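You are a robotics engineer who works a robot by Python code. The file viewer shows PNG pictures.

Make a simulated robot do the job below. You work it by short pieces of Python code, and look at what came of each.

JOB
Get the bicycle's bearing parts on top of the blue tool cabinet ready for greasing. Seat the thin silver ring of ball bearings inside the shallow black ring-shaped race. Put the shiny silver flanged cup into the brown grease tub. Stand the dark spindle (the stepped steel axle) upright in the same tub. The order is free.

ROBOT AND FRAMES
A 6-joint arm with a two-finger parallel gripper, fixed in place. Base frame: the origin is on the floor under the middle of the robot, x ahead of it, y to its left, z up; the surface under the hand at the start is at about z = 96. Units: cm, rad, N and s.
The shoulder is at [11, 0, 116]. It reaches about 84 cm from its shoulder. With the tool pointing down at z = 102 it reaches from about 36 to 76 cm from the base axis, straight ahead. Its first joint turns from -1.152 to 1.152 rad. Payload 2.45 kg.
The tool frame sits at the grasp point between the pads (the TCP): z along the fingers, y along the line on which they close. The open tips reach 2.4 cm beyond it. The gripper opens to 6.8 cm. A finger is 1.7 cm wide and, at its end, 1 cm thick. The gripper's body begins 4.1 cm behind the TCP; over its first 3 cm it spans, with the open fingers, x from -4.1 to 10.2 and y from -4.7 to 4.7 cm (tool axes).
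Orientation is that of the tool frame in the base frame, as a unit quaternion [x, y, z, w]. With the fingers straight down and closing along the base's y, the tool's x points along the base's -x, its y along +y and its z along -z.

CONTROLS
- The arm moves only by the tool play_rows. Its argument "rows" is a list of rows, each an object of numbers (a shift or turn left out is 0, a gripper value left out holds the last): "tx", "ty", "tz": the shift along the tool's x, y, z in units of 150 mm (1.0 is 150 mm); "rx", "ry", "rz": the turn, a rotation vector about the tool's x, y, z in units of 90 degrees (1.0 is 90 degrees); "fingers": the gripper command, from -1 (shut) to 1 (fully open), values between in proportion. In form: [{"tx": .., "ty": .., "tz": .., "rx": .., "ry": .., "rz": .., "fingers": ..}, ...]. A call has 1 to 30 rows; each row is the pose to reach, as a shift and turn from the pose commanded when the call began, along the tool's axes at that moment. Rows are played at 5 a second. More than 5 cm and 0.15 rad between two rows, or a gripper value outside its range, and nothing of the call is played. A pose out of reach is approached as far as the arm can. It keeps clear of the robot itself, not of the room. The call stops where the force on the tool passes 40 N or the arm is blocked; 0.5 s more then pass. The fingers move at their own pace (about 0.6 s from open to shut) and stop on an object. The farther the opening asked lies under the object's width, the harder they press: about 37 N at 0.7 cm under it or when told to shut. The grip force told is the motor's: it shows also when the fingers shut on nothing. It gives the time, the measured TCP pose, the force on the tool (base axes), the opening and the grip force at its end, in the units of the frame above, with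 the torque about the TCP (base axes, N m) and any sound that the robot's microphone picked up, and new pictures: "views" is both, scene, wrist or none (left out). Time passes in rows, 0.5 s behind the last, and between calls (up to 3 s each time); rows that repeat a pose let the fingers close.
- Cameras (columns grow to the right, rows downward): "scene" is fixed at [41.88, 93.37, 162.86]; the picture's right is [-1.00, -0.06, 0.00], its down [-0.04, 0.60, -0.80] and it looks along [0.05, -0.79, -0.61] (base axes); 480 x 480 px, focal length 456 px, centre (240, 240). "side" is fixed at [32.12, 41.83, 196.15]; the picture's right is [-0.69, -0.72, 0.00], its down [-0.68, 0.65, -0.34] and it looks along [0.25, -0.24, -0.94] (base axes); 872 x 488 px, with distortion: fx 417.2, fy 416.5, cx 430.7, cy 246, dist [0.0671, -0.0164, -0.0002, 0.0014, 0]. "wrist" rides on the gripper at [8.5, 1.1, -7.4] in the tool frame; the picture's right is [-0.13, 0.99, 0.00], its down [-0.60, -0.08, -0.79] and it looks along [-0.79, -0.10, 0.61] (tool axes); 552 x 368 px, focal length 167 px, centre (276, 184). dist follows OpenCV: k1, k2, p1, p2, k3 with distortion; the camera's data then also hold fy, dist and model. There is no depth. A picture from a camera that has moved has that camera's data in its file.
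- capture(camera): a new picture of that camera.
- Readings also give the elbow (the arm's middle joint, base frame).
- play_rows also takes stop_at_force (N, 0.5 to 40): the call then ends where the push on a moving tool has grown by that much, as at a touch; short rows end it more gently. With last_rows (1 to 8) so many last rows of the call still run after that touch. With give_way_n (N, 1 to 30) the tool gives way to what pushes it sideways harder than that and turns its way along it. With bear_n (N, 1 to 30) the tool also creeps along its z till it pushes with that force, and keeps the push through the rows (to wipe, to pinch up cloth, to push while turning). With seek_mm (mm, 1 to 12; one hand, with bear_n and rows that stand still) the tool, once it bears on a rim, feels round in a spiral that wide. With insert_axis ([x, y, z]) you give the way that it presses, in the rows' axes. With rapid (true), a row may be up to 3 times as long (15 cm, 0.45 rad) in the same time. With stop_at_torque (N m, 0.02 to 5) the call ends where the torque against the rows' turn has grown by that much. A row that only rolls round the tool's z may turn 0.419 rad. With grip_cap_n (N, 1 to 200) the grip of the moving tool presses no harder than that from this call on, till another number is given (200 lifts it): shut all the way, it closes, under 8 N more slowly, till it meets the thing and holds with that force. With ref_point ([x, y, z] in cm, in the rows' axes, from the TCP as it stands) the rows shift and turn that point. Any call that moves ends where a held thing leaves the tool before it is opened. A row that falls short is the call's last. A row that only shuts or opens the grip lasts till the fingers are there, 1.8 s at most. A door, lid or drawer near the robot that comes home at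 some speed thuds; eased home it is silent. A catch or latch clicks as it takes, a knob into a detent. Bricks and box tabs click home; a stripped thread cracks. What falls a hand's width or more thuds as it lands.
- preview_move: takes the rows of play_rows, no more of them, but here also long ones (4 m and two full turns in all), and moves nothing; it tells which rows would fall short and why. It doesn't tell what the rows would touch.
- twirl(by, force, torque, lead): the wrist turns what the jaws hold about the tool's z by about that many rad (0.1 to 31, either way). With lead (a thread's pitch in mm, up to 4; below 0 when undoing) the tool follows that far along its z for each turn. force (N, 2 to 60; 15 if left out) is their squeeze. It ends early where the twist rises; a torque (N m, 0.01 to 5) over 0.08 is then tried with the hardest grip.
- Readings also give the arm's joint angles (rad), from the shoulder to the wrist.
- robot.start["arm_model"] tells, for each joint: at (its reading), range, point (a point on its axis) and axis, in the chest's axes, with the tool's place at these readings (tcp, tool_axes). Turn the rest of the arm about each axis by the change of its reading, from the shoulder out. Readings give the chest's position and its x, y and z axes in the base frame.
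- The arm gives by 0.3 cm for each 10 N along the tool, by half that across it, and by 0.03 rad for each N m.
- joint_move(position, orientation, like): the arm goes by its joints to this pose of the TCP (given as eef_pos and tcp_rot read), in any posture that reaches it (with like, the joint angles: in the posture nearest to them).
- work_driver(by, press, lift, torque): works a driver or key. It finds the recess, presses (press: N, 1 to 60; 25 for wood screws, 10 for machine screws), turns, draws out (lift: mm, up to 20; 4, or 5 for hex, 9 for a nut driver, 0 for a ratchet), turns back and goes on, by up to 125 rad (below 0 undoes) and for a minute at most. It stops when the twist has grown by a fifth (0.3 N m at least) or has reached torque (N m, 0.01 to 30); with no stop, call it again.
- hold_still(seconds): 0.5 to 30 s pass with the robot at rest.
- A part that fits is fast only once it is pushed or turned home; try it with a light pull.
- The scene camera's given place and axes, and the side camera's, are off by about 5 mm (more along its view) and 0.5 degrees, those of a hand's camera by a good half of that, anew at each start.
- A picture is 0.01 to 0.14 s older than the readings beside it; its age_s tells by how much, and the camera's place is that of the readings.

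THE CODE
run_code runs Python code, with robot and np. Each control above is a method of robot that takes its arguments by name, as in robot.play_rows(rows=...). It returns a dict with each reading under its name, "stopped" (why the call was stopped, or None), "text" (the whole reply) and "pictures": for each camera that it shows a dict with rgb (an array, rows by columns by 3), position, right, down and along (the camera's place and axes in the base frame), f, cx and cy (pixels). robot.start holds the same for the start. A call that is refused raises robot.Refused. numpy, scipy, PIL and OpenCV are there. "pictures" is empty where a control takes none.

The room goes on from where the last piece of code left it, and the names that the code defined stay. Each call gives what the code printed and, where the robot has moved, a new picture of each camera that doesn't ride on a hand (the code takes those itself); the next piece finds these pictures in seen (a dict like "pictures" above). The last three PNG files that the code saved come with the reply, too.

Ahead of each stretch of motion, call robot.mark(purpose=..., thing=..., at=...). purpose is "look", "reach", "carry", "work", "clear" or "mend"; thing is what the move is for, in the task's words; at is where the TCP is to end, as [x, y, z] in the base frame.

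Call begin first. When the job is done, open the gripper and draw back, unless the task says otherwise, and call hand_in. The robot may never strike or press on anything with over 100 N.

Request:
begin()

```text
The code runs in /workdir/runs/start0.
time_s: 0.0
eef_pos: [50.19, 1.46, 129.29]
tcp_rot: [0.0, 1.0, 0.0, 0.003]
force: [-0.2, 0.2, 0.0]
torque: [-0.01, 0.01, 0.0]
gripper_width: 6.8
grip_force: 0.2
joint angles: [-0.038, 0.061, 0.0, 1.606, 0.0, 1.471, 0.038]
elbow: [15.8, 0.07, 147.7]
chest position: [10.96, 0.02, 116.06]
chest axes: [[1.0, 0.0, 0.0], [0.0, 1.0, 0.0], [0.0, 0.0, 1.0]]
at 0 s; pictures: scene, side
```

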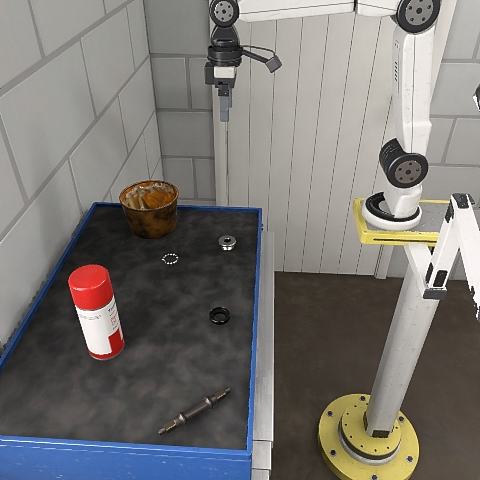

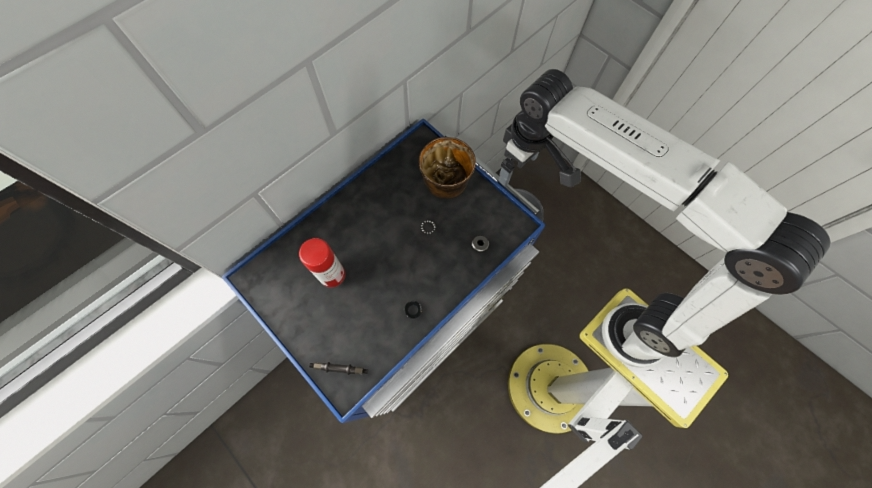

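```python
import cv2, json
from PIL import Image
print(robot.start.keys())
print(robot.start['text'])
print(robot.start['arm_model'])
P={}
for c in ['scene','side','wrist']:
    r=robot.capture(camera=c)
    P[c]=r['pictures'][c]
    print({k:v for k,v in P[c].items() if k!='rgb'})
def crop(p,x0,y0,x1,y1,s,name):
    im=p['rgb'] if isinstance(p,dict) else p
    im=cv2.resize(np.ascontiguousarray(im[y0:y1,x0:x1]),None,fx=s,fy=s,interpolation=cv2.INTER_CUBIC)
    Image.fromarray(im.astype(np.uint8)).save(name)
crop(P['scene'],100,160,270,340,6,'a.png')
crop(P['side'],390,120,510,270,7,'b.png')
crop(P['wrist'],0,0,552,368,2,'c.png')
```

```text
dict_keys(['stopped', 'text', 'time_s', 'eef_pos', 'tcp_rot', 'force', 'torque', 'gripper_width', 'grip_force', 'joint angles', 'elbow', 'chest position', 'chest axes', 'pictures', 'arm_model'])
time_s: 0.0
eef_pos: [50.19, 1.46, 129.29]
tcp_rot: [0.0, 1.0, 0.0, 0.003]
force: [-0.2, 0.2, 0.0]
torque: [-0.01, 0.01, 0.0]
gripper_width: 6.8
grip_force: 0.2
joint angles: [-0.038, 0.061, 0.0, 1.606, 0.0, 1.471, 0.038]
elbow: [15.8, 0.07, 147.7]
chest position: [10.96, 0.02, 116.06]
chest axes: [[1.0, 0.0, 0.0], [0.0, 1.0, 0.0], [0.0, 0.0, 1.0]]
{'at': [-0.03857, 0.06144, 0.0, 1.60605, -0.00087, 1.47149, 0.03875], 'range': [[-1.11701, 1.11701], [-0.31416, 2.70526], [0.0, 0.0], [0.03491, 2.56563], [-2.86234, 2.86234], [-2.00713, 2.00713], [-3.00197, 3.00197]], 'point': [[0.0, 0.0, -11.8], [0.0, 0.0, 0.0], [0.58, 0.02, 9.49], [4.8, 0.19, 31.44], [16.0, 0.62, 33.24], [39.21, 1.51, 30.99], [39.23, 1.51, 24.39]], 'axis': [[0.0, 0.0, -1.0], [-0.0386, 0.9993, 0.0], [0.0, 0.0, 0.0], [-0.0386, 0.9993, 0.0], [0.9946, 0.0384, -0.0965], [-0.0387, 0.9993, -0.0008], [0.0027, -0.0007, -1.0]], 'slides': [False, False, False, False, False, False, False],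 'tcp': [39.26, 1.5, 13.29], 'tool_axes': [[-1.0, 0.0001, -0.0027], [0.0001, 1.0, -0.0007], [0.0027, -0.0007, -1.0]]}
{'position': array([ 41.88,  93.37, 162.86]), 'right': array([-0.9979, -0.0649,  0.    ]), 'down': array([-0.0393,  0.6045, -0.7957]), 'along': array([ 0.0516, -0.794 , -0.6057]), 'f': 455.7, 'cx': 240.0, 'cy': 240.0, 'age_s': 0.051}
{'position': array([ 32.12,  41.83, 196.15]), 'right': array([-0.6894, -0.7244,  0.    ]), 'down': array([-0.6801,  0.6473, -0.3442]), 'along': array([ 0.2493, -0.2373, -0.9389]), 'f': 417.2, 'cx': 430.7, 'cy': 246.0, 'fy': 416.5, 'dist': array([ 0.0671, -0.0164, -0.0002,  0.0014,  0.    ]), 'model': 'radial', 'age_s': 0.052}
{'position': array([ 41.83,   2.56, 136.61]), 'right': array([1.294e-01, 9.916e-01, 8.000e-04]), 'down': array([ 0.6015, -0.0791,  0.7949]), 'along': array([ 0.7883, -0.1024, -0.6067]), 'f': 167.4, 'cx': 276.0, 'cy': 184.0, 'age_s': 0.036}
at 0 s; pictures: a.png, b.png, c.png
```

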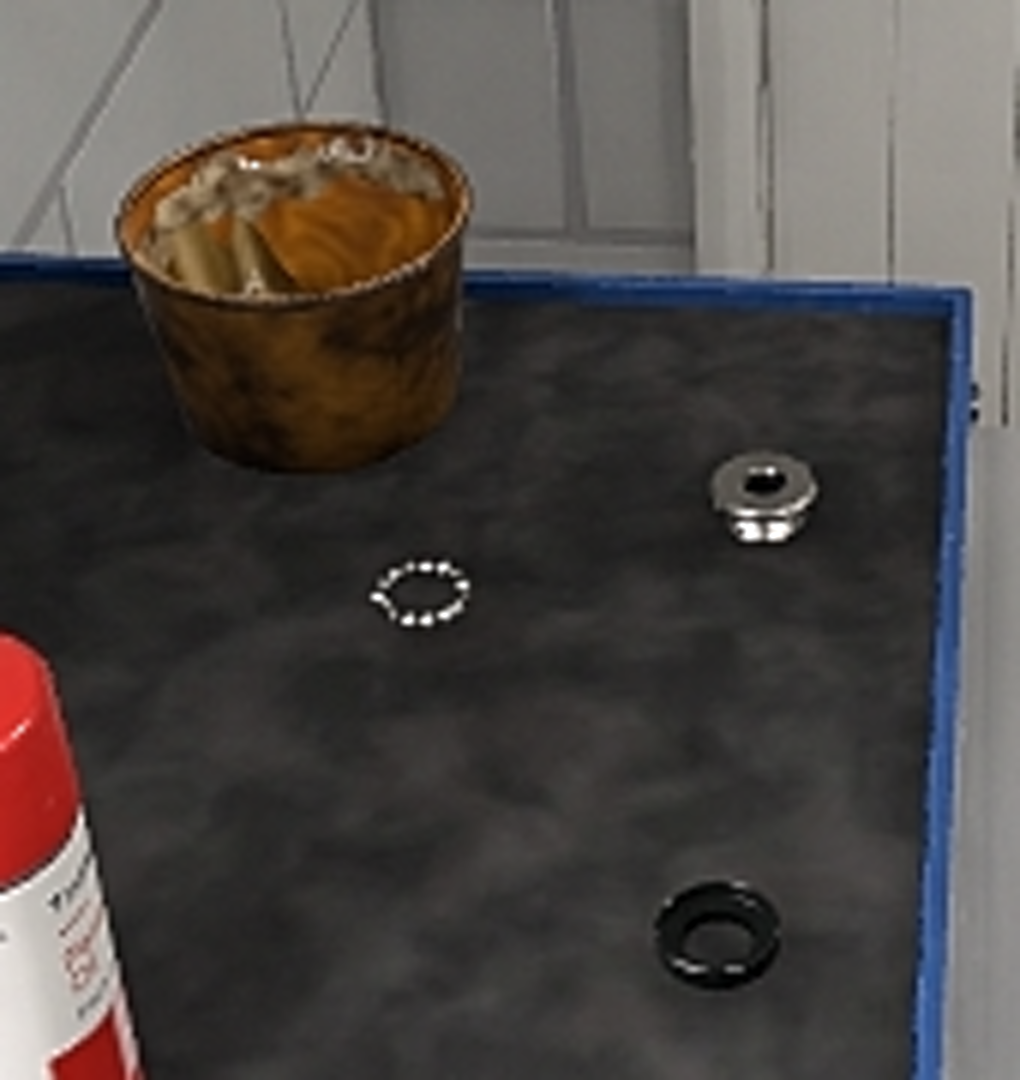

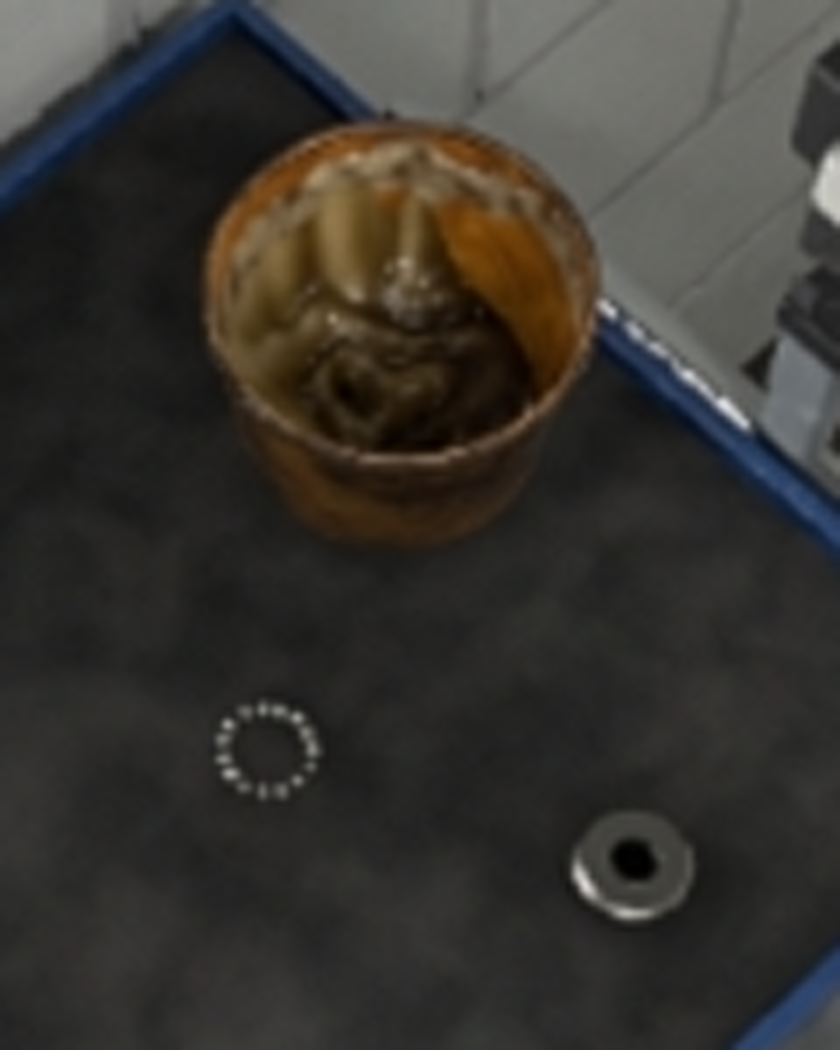

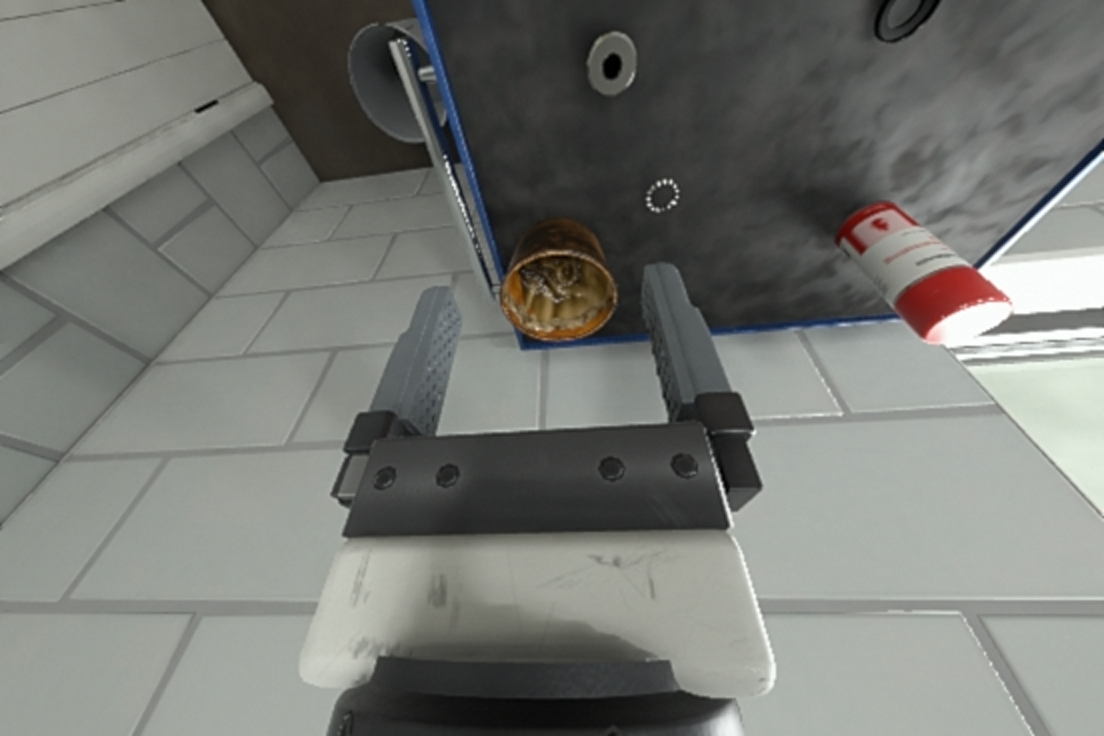

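```python
def avg(c,n=8):
    ims=[robot.capture(camera=c)['pictures'][c] for i in range(n)]
    p=dict(ims[0]); p['rgb']=np.mean([i['rgb'].astype(float) for i in ims],0).round().astype(np.uint8); return p
for c in P: P[c]=avg(c,6)
def crop(p,x0,y0,x1,y1,s,name,gamma=1):
    im=p['rgb'] if isinstance(p,dict) else p
    im=cv2.resize(np.ascontiguousarray(im[y0:y1,x0:x1]),None,fx=s,fy=s,interpolation=cv2.INTER_CUBIC)
    im=(255*(im/255.)**gamma)
    Image.fromarray(im.astype(np.uint8)).save(name)
crop(P['scene'],145,370,245,450,10,'a.png',0.7)
crop(P['side'],300,340,380,400,12,'b.png',0.7)
crop(P['side'],410,130,490,205,12,'c.png',0.7)
```

```text
at 0 s; pictures: a.png, b.png, c.png
```

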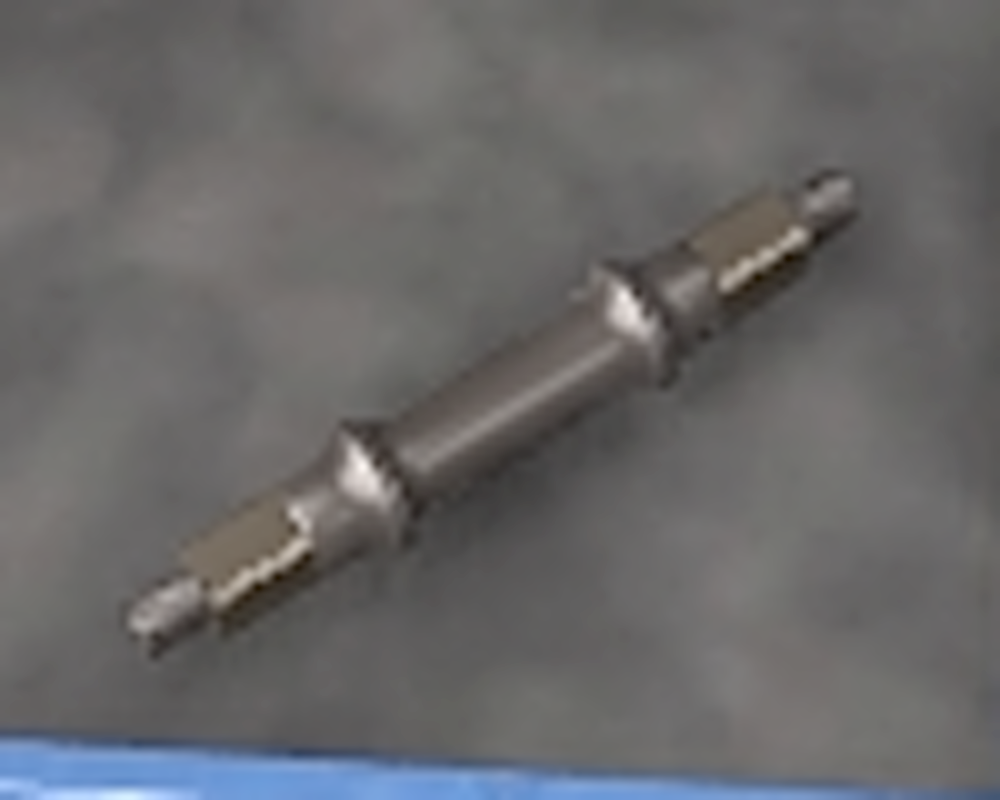

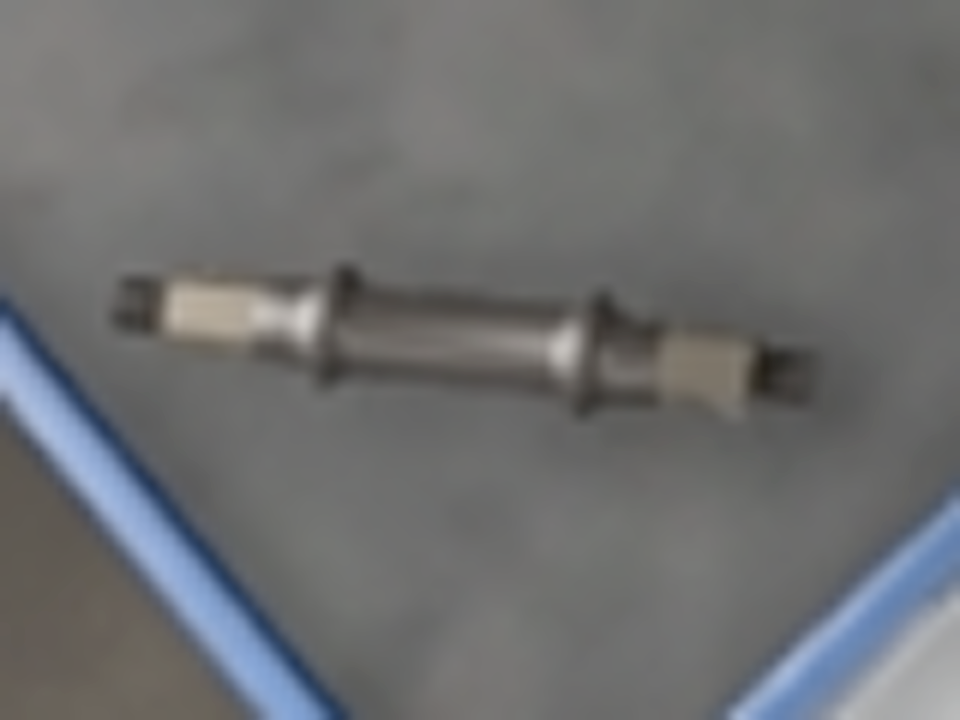

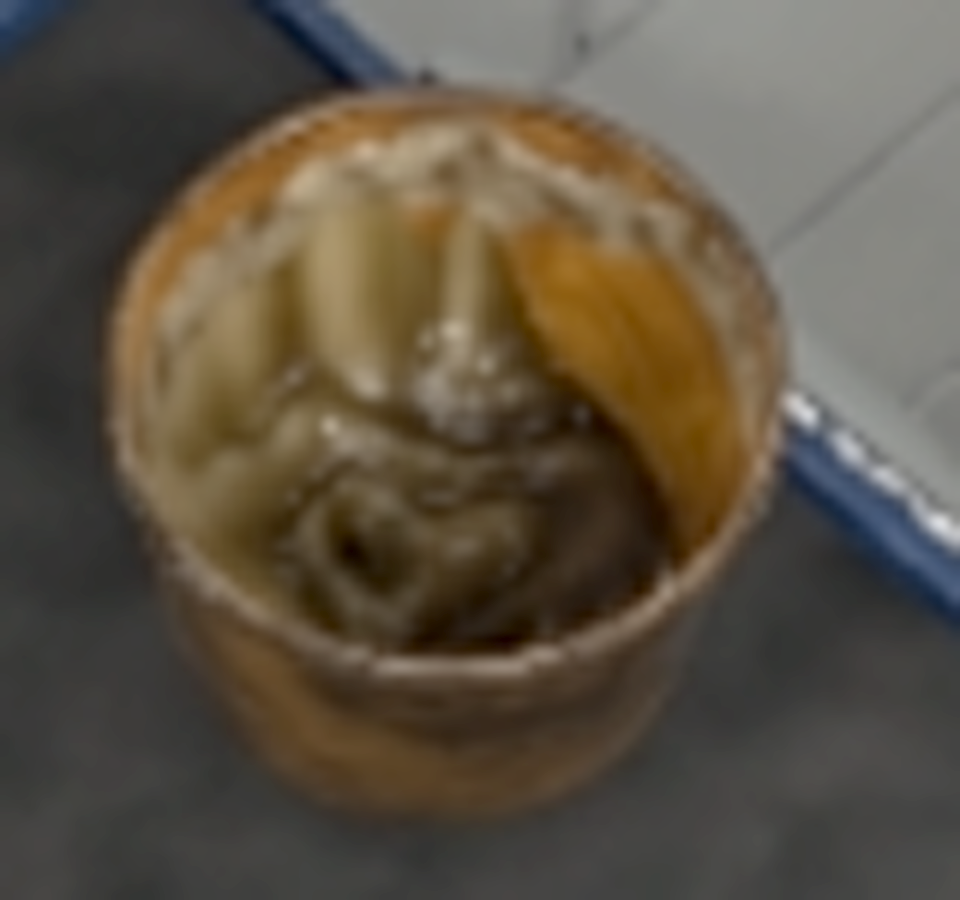

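```python
from scipy.spatial.transform import Rotation as Rot
from scipy.optimize import least_squares
np.set_printoptions(precision=3,suppress=True)
def ray(p,u,v):
    if 'dist' in p and p['dist'] is not None:
        K=np.array([[p['f'],0,p['cx']],[0,p.get('fy',p['f']),p['cy']],[0,0,1]])
        x,y=cv2.undistortPoints(np.array([[[u,v]]],float),K,np.array(p['dist'],float))[0,0]
    else:
        x=(u-p['cx'])/p['f']; y=(v-p['cy'])/p['f']
    d=np.array(p['along'])+x*np.array(p['right'])+y*np.array(p['down'])
    return np.array(p['position'],float),d/np.linalg.norm(d)
def proj(p,X):
    X=np.atleast_2d(X)-p['position']
    c=np.stack([X@p['right'],X@p['down'],X@p['along']],1)
    if 'dist' in p and p['dist'] is not None:
        K=np.array([[p['f'],0,p['cx']],[0,p.get('fy',p['f']),p['cy']],[0,0,1]])
        return cv2.projectPoints(c,np.zeros(3),np.zeros(3),K,np.array(p['dist'],float))[0][:,0]
    return np.stack([p['cx']+p['f']*c[:,0]/c[:,2],p['cy']+p['f']*c[:,1]/c[:,2]],1)
def onz(p,u,v,z):
    o,d=ray(p,u,v); return o+d*(z-o[2])/d[2]
def tri(L):
    A=np.zeros((3,3));b=np.zeros(3)
    for p,u,v in L:
        o,d=ray(p,u,v);M=np.eye(3)-np.outer(d,d);A+=M;b+=M@o
    X=np.linalg.solve(A,b)
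    return X,[np.round(proj(p,X)[0]-[u,v],1) for p,u,v in L]
S,D,W=P['scene'],P['side'],P['wrist']
print('ring',tri([(S,100+422/6,160+593/6),(D,390+267/7,120+751/7),(W,662/2,196/2)]))
print('cup top',tri([(S,100+764/6,160+482/6),(D,390+634/7,120+860/7),(W,612/2,66/2)]))
print('race',tri([(S,100+717/6,160+932/6),(D,413.7,310)]))
print('sp1',tri([(S,145+138/10,370+630/10),(D,300+115/12,340+303/12)]))
print('sp2',tri([(S,145+848/10,370+190/10),(D,300+818/12,340+378/12)]))
print('col1',tri([(S,145+378/10,370+484/10),(D,300+338/12,340+325/12)]))
print('col2',tri([(S,145+635/10,370+322/10),(D,300+593/12,340+355/12)]))
print('tub',tri([(S,100+294/6,160+213/6),(D,410+448/12,130+380/12),(W,559/2,297/2)]))
crop(W,240,100,320,180,12,'a.png',0.7)
crop(S,200,225,250,260,20,'b.png',0.7)
crop(S,195,295,245,335,20,'c.png',0.6)
```

```text
ring (array([63.132, 13.268, 95.418]), [array([0.5, 0.2]), array([-0.1, -0. ]), array([-0.1,  0.5])])
cup top (array([50.301,  6.956, 96.655]), [array([1. , 0.1]), array([0.2, 0.4]), array([-0.2,  2.6])])
race (array([49.798, 30.871, 96.138]), [array([1.1, 0.2]), array([-0.6, -0.7])])
sp1 (array([56.612, 56.63 , 97.031]), [array([0.8, 0.2]), array([-0.3, -0.4])])
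sp2 (array([46.416, 47.965, 96.737]), [array([0.8, 0.2]), array([-0.3, -0.5])])
col1 (array([53.393, 53.877, 96.875]), [array([0.6, 0.1]), array([-0.3, -0.3])])
col2 (array([49.662, 50.754, 96.867]), [array([0.8, 0.2]), array([-0.3, -0.5])])
tub (array([ 70.168,  -0.252, 103.865]), [array([0.5, 0.5]), array([0.2, 0.3]), array([-0.1,  1. ])])
at 0 s; pictures: a.png, b.png, c.png
```

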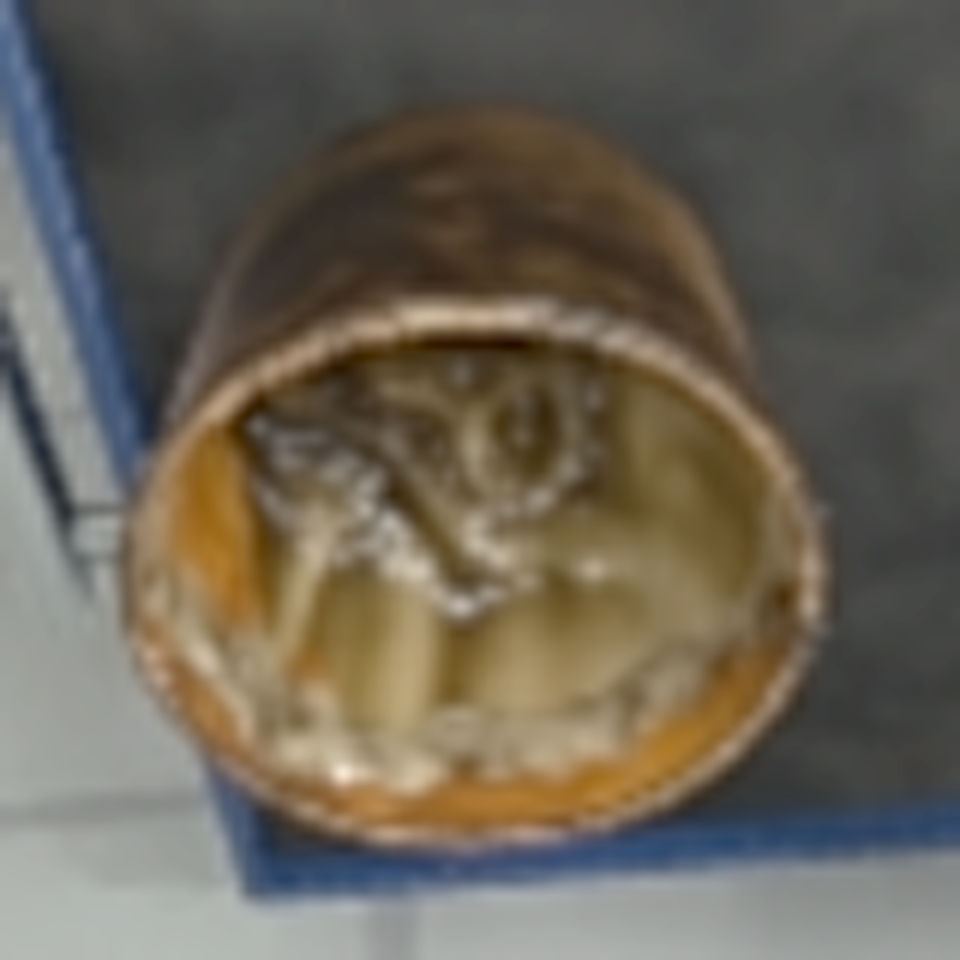

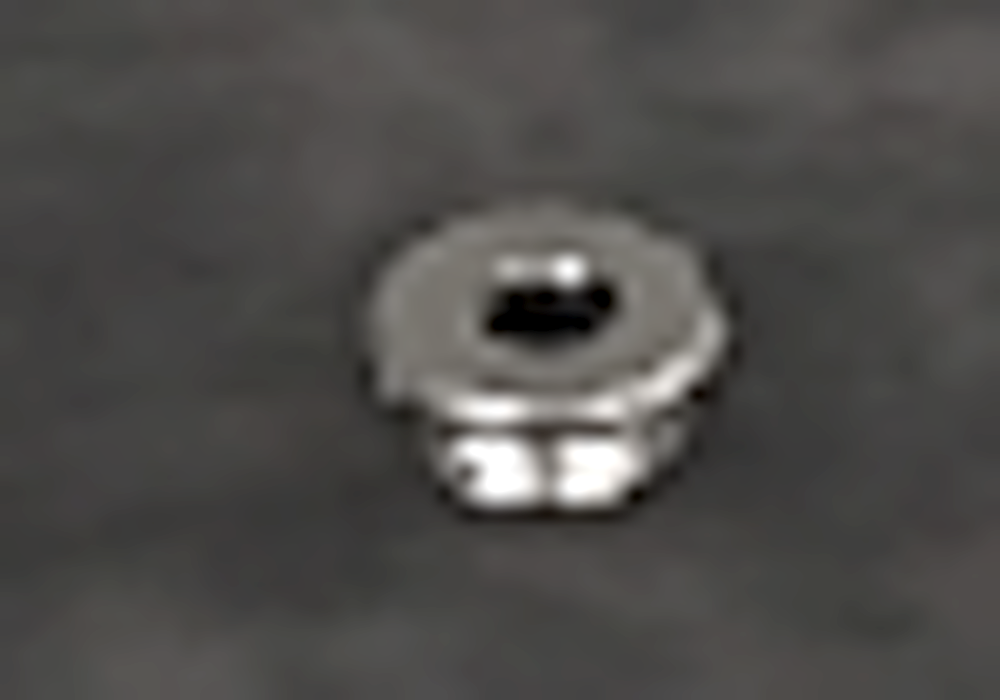

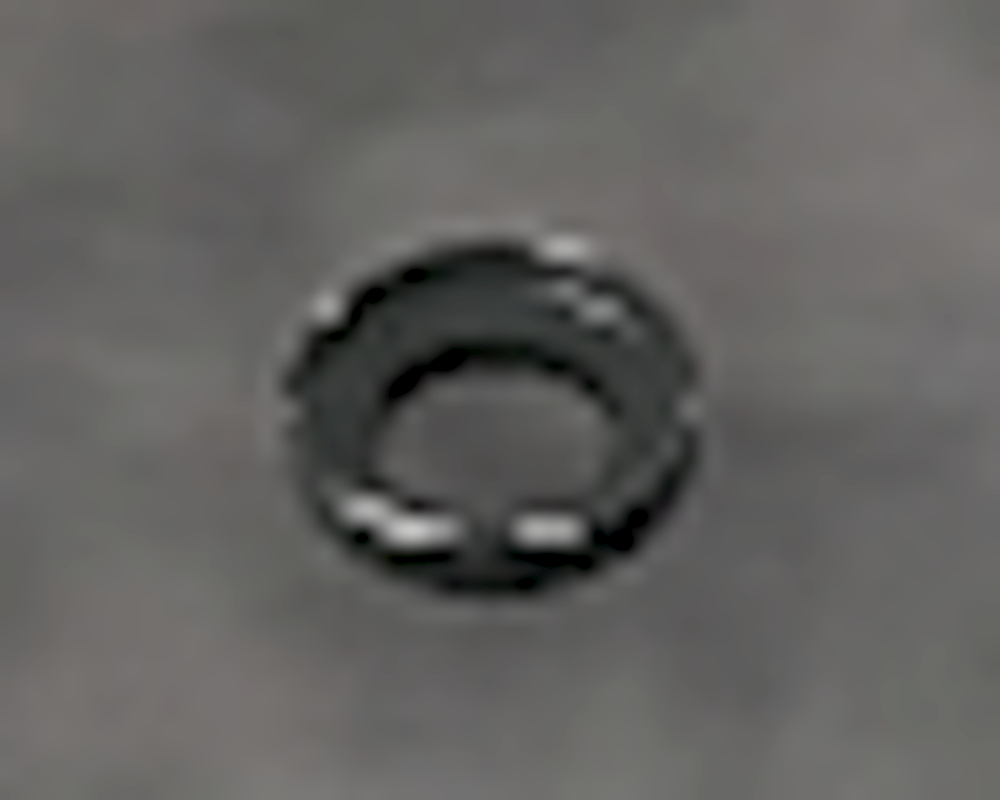

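```python
print('pit',tri([(D,410+358/12,130+535/12),(W,240+522/12,100+435/12)]))
rimD=[(410+x/12,130+y/12) for x,y in [(115,400),(135,280),(230,160),(330,105),(440,88),(580,110),(700,195),(780,340),(765,480),(680,590),(540,655),(400,665),(280,630),(175,560)]]
rimW=[(240+x/12,100+y/12) for x,y in [(135,580),(170,460),(260,370),(400,322),(560,320),(680,370),(780,470),(815,590),(770,710),(660,795),(480,840),(300,795),(180,700)]]
rimS=[(100+x/6,160+y/6) for x,y in [(120,230),(160,170),(240,133),(320,122),(410,140),(468,195),(440,255),(350,297),(250,303),(160,278)]]
def fitc(p,pts,z):
    Q=np.array([onz(p,u,v,z)[:2] for u,v in pts])
    r=least_squares(lambda a:np.linalg.norm(Q-a[:2],axis=1)-a[2],[*Q.mean(0),3])
    return r.x,np.std(r.fun)
for z in [103.5,104,104.5]:
    print(z,fitc(D,rimD,z),fitc(W,rimW,z),fitc(S,rimS,z))
for z in [96.5,97.5,98.5]:
    print('flat',onz(D,410+600/12,130+540/12,z),'edge',onz(D,410+665/12,130+520/12,z),onz(D,410+600/12,130+410/12,z))
for uv in [(424,119),(545,224),(343,422),(225,276)]: print(onz(D,*uv,96.5))
crop(S,190,0,300,135,8,'a.png',0.7)
crop(D,480,60,600,200,7,'b.png',0.7)
crop(W,170,115,390,235,5,'c.png',0.8)
print(proj(S,[[50.19,1.46+3.9,129.29-2.4],[50.19,1.46-3.9,129.29-2.4],[41.83,2.56,136.61]]))
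print(proj(D,[[50.19,1.46+3.9,129.29-2.4],[50.19,1.46-3.9,129.29-2.4],[41.83,2.56,136.61]]))
```

```text
pit (array([71.635,  0.821, 96.814]), [array([0. , 0.3]), array([-0.1,  0.2])])
103.5 (array([70.531, -0.544,  7.087]), np.float64(0.07635057648393383)) (array([70.957, -0.269,  7.254]), np.float64(0.10345030668100766)) (array([70.439, -1.347,  7.072]), np.float64(0.11133728366408191))
104 (array([70.323, -0.315,  7.049]), np.float64(0.07593853883426512)) (array([70.518, -0.226,  7.144]), np.float64(0.10188808519684854)) (array([70.198, -0.549,  7.013]), np.float64(0.110399469617047))
104.5 (array([70.116, -0.086,  7.011]), np.float64(0.07552650118459237)) (array([70.078, -0.183,  7.035]), np.float64(0.10032586371268845)) (array([69.957,  0.249,  6.953]), np.float64(0.10946165557000649))
flat [67.965 -3.228 96.5  ] edge [67.314 -4.649 96.5  ] [70.343 -5.594 96.5  ]
flat [67.605 -2.776 97.5  ] edge [66.961 -4.183 97.5  ] [69.959 -5.118 97.5  ]
flat [67.245 -2.324 98.5  ] edge [66.608 -3.716 98.5  ] [69.576 -4.642 98.5  ]
[87.82  -8.534 96.5  ]
[42.65  -8.872 96.5  ]
[42.14  58.701 96.5  ]
[87.608 58.508 96.5  ]
[[227.23  116.756]
 [230.382 102.661]
 [270.778  63.906]]
[[505.545 181.495]
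 [533.773 156.291]
 [566.23  174.317]]
at 0 s; pictures: a.png, b.png, c.png
```

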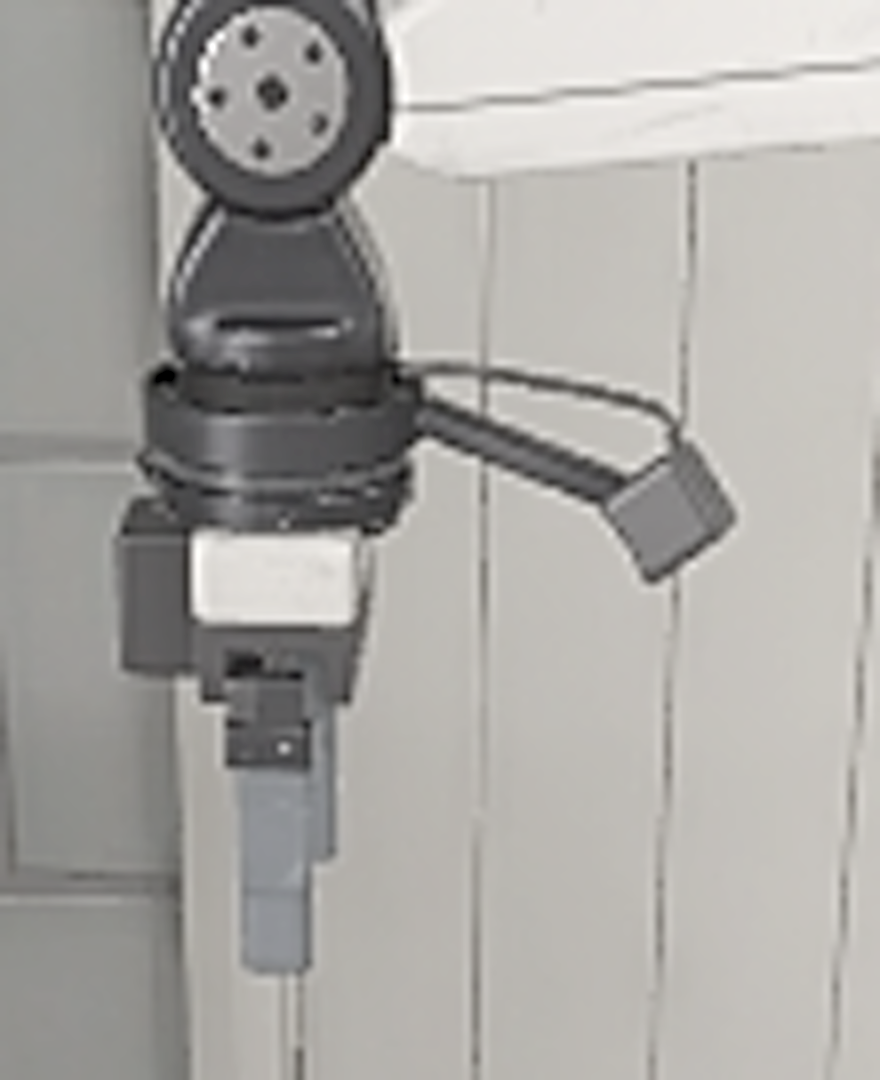

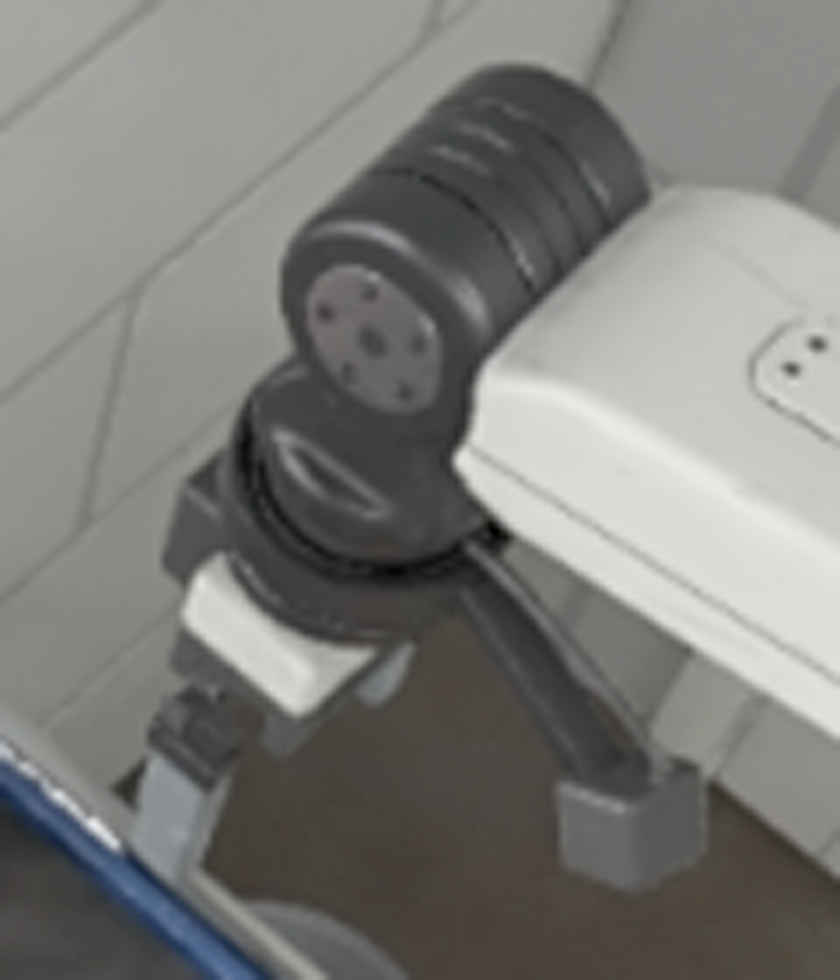

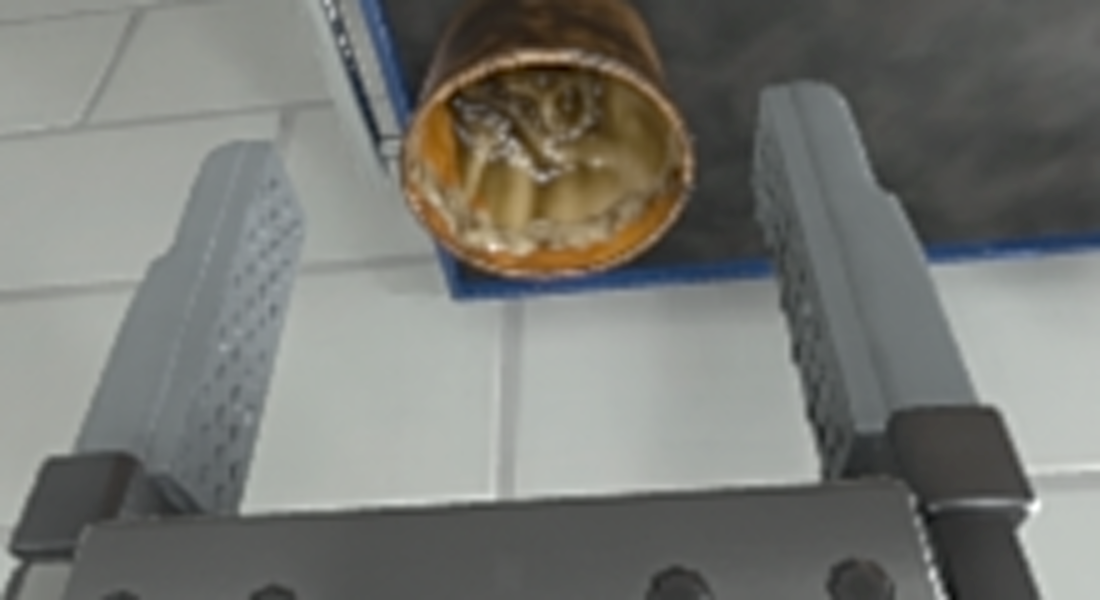

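```python
from scipy.spatial.transform import Slerp
from scipy.interpolate import CubicSpline, PchipInterpolator
R0=Rot.from_quat([0,1,0,0])
def Rz(deg): return Rot.from_euler('z',deg,degrees=True)*R0
cmd={'p':np.array(robot.start['eef_pos'],float),'R':Rot.from_quat(robot.start['tcp_rot']),'w':6.8}
last=robot.start
def fing(w): return float(np.clip(w/3.4-1,-1,1))
def mkrows(poses):
    rows=[]
    for p,R,w in poses:
        t=cmd['R'].inv().apply(np.array(p)-cmd['p'])/15
        r=(cmd['R'].inv()*R).as_rotvec()/(np.pi/2)
        d=dict(tx=t[0],ty=t[1],tz=t[2],rx=r[0],ry=r[1],rz=r[2])
        d={k:float(v) for k,v in d.items()}
        if w is not None: d['fingers']=fing(w)
        rows.append(d)
    return rows
def play(poses,**kw):
    global last
    r=robot.play_rows(rows=mkrows(poses),**kw); last=r
    if r['stopped']:
        cmd['p']=np.array(r['eef_pos'],float); cmd['R']=Rot.from_quat(r['tcp_rot'])
    else:
        cmd['p']=np.array(poses[-1][0],float); cmd['R']=poses[-1][1]
    ws=[w for _,_,w in poses if w is not None]
    if ws: cmd['w']=ws[-1]
    print(r['text']); return r
from scipy.special import comb
def path(ctrl,R=None,w=None,v=18,om=0.6,nmin=3,rs=(0,1),ws=(0,1)):
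    # Bezier through control points, eased timing
    C=np.array([cmd['p']]+[np.array(c,float) for c in ctrl]); n=len(C)-1
    u=np.linspace(0,1,400)
    B=sum(comb(n,i)*(u**i*(1-u)**(n-i))[:,None]*C[i] for i in range(n+1))
    s=np.r_[0,np.cumsum(np.linalg.norm(np.diff(B,axis=0),axis=1))]; L=s[-1]
    R=cmd['R'] if R is None else R
    rv=(cmd['R'].inv()*R).as_rotvec(); ang=np.linalg.norm(rv)
    N=int(max(nmin,np.ceil(max(L/v,ang/om/(rs[1]-rs[0]))*5/0.75)))
    out=[]
    for k in range(1,N+1):
        t=k/N; a=0.25
        e=(t*t/(2*a) if t<a else (t-a/2 if t<1-a else 1-a-(1-t)**2/(2*a)))/(1-a)
        p=np.array([np.interp(e*L,s,B[:,j]) for j in range(3)]) if L>1e-6 else C[-1]
        er=np.clip((e-rs[0])/(rs[1]-rs[0]),0,1); ew=np.clip((e-ws[0])/(ws[1]-ws[0]),0,1)
        out.append((p,cmd['R']*Rot.from_rotvec(rv*er),None if w is None else cmd['w']+(w-cmd['w'])*ew))
    return out
WP=[]
def wshot(n=5):
    p=avg('wrist',n); r=robot.capture(camera='wrist')
    p['eef']=np.array(r.get('eef_pos',last['eef_pos'])); p['rot']=np.array(r.get('tcp_rot',last['tcp_rot'])); p['w']=r.get('gripper_width',last['gripper_width'])
    WP.append(p); return p
W0=wshot()
robot.mark(purpose='reach',thing='shiny silver flanged cup',at=[50.3,7.0,98.9])
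r=play(path([[50.3,7.0,115],[50.3,7.0,104]],Rz(15)))
W1=wshot()
crop(W1,0,0,552,368,2,'a.png',0.8)
crop(W1,200,40,360,180,7,'b.png',0.8)
```

```text
time_s: 2.4
eef_pos: [50.44, 6.89, 103.82]
tcp_rot: [-0.132, 0.991, 0.0, -0.001]
force: [-0.1, -0.7, -0.1]
torque: [-0.01, 0.03, -0.02]
gripper_width: 6.8
grip_force: 0.0
joint angles: [-0.175, 0.379, 0.0, 2.0, 0.002, 0.768, -0.091]
elbow: [25.05, 2.36, 144.38]
joints allow a turn about the tool's z of: [2.967, -2.793]
chest position: [10.96, 0.02, 116.06]
chest axes: [[1.0, 0.0, 0.0], [0.0, 1.0, 0.0], [0.0, 0.0, 1.0]]
at 3 s; pictures: scene, side, a.png, b.png
```

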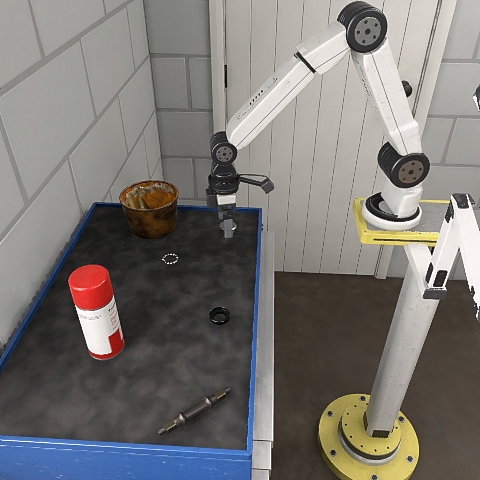

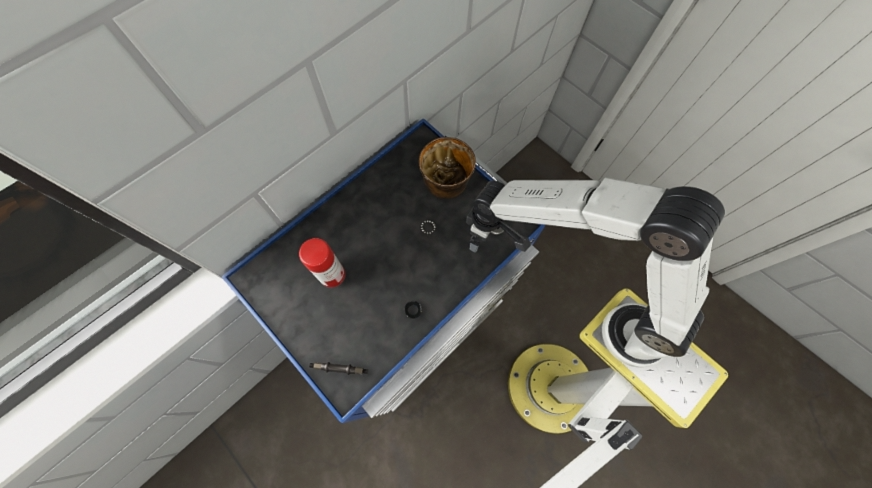

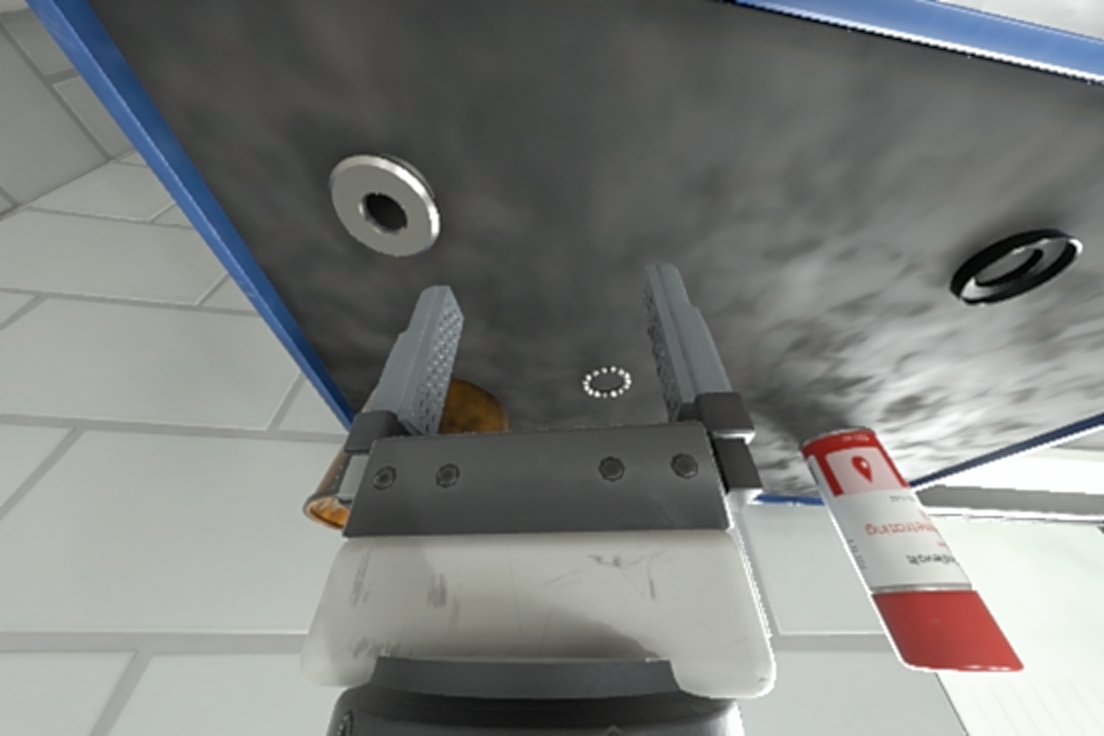

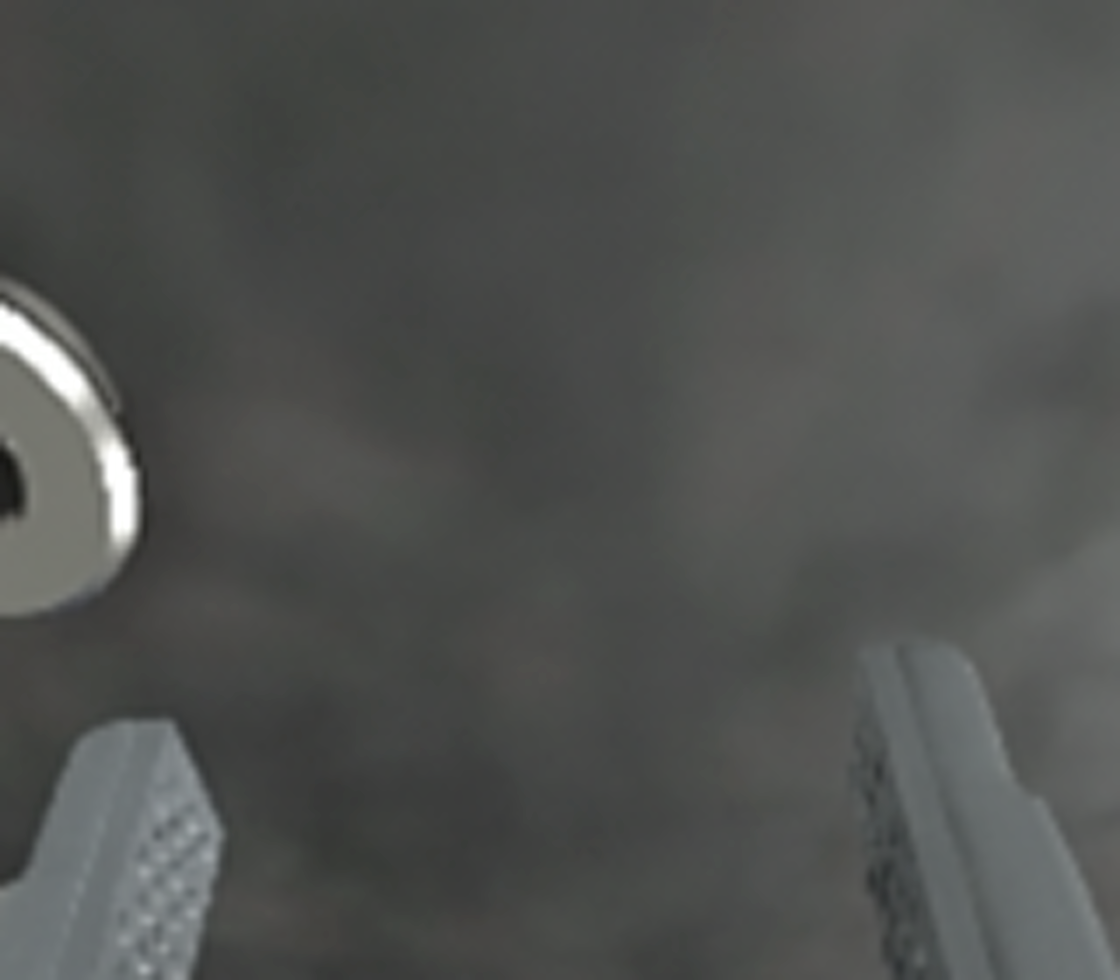

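```python
S1=avg('scene',5);D1=avg('side',5)
a=np.hstack([S['rgb'][190:270,190:270],S1['rgb'][190:270,190:270]])
crop(a,0,0,160,80,7,'a.png',0.7)
crop(W1,155,65,235,140,12,'b.png',0.8)
crop(W1,280,175,330,210,20,'c.png',0.8)
for z in [96.5,97,97.5]: print(onz(W1,383/2,213/2,z))
print('ring',tri([(W1,607/2,382/2),(W,662/2,196/2)]))
print(onz(W1,607/2,382/2,95.6),onz(W1,1016/2,267/2,96))
```

```text
[50.592 -0.608 96.5  ]
[50.3   -0.385 97.   ]
[50.008 -0.162 97.5  ]
ring (array([62.751, 13.106, 95.935]), [array([0.2, 0. ]), array([-0.2,  0.1])])
[63.208 13.224 95.6  ] [49.405 31.789 96.   ]
at 3 s; pictures: a.png, b.png, c.png
```

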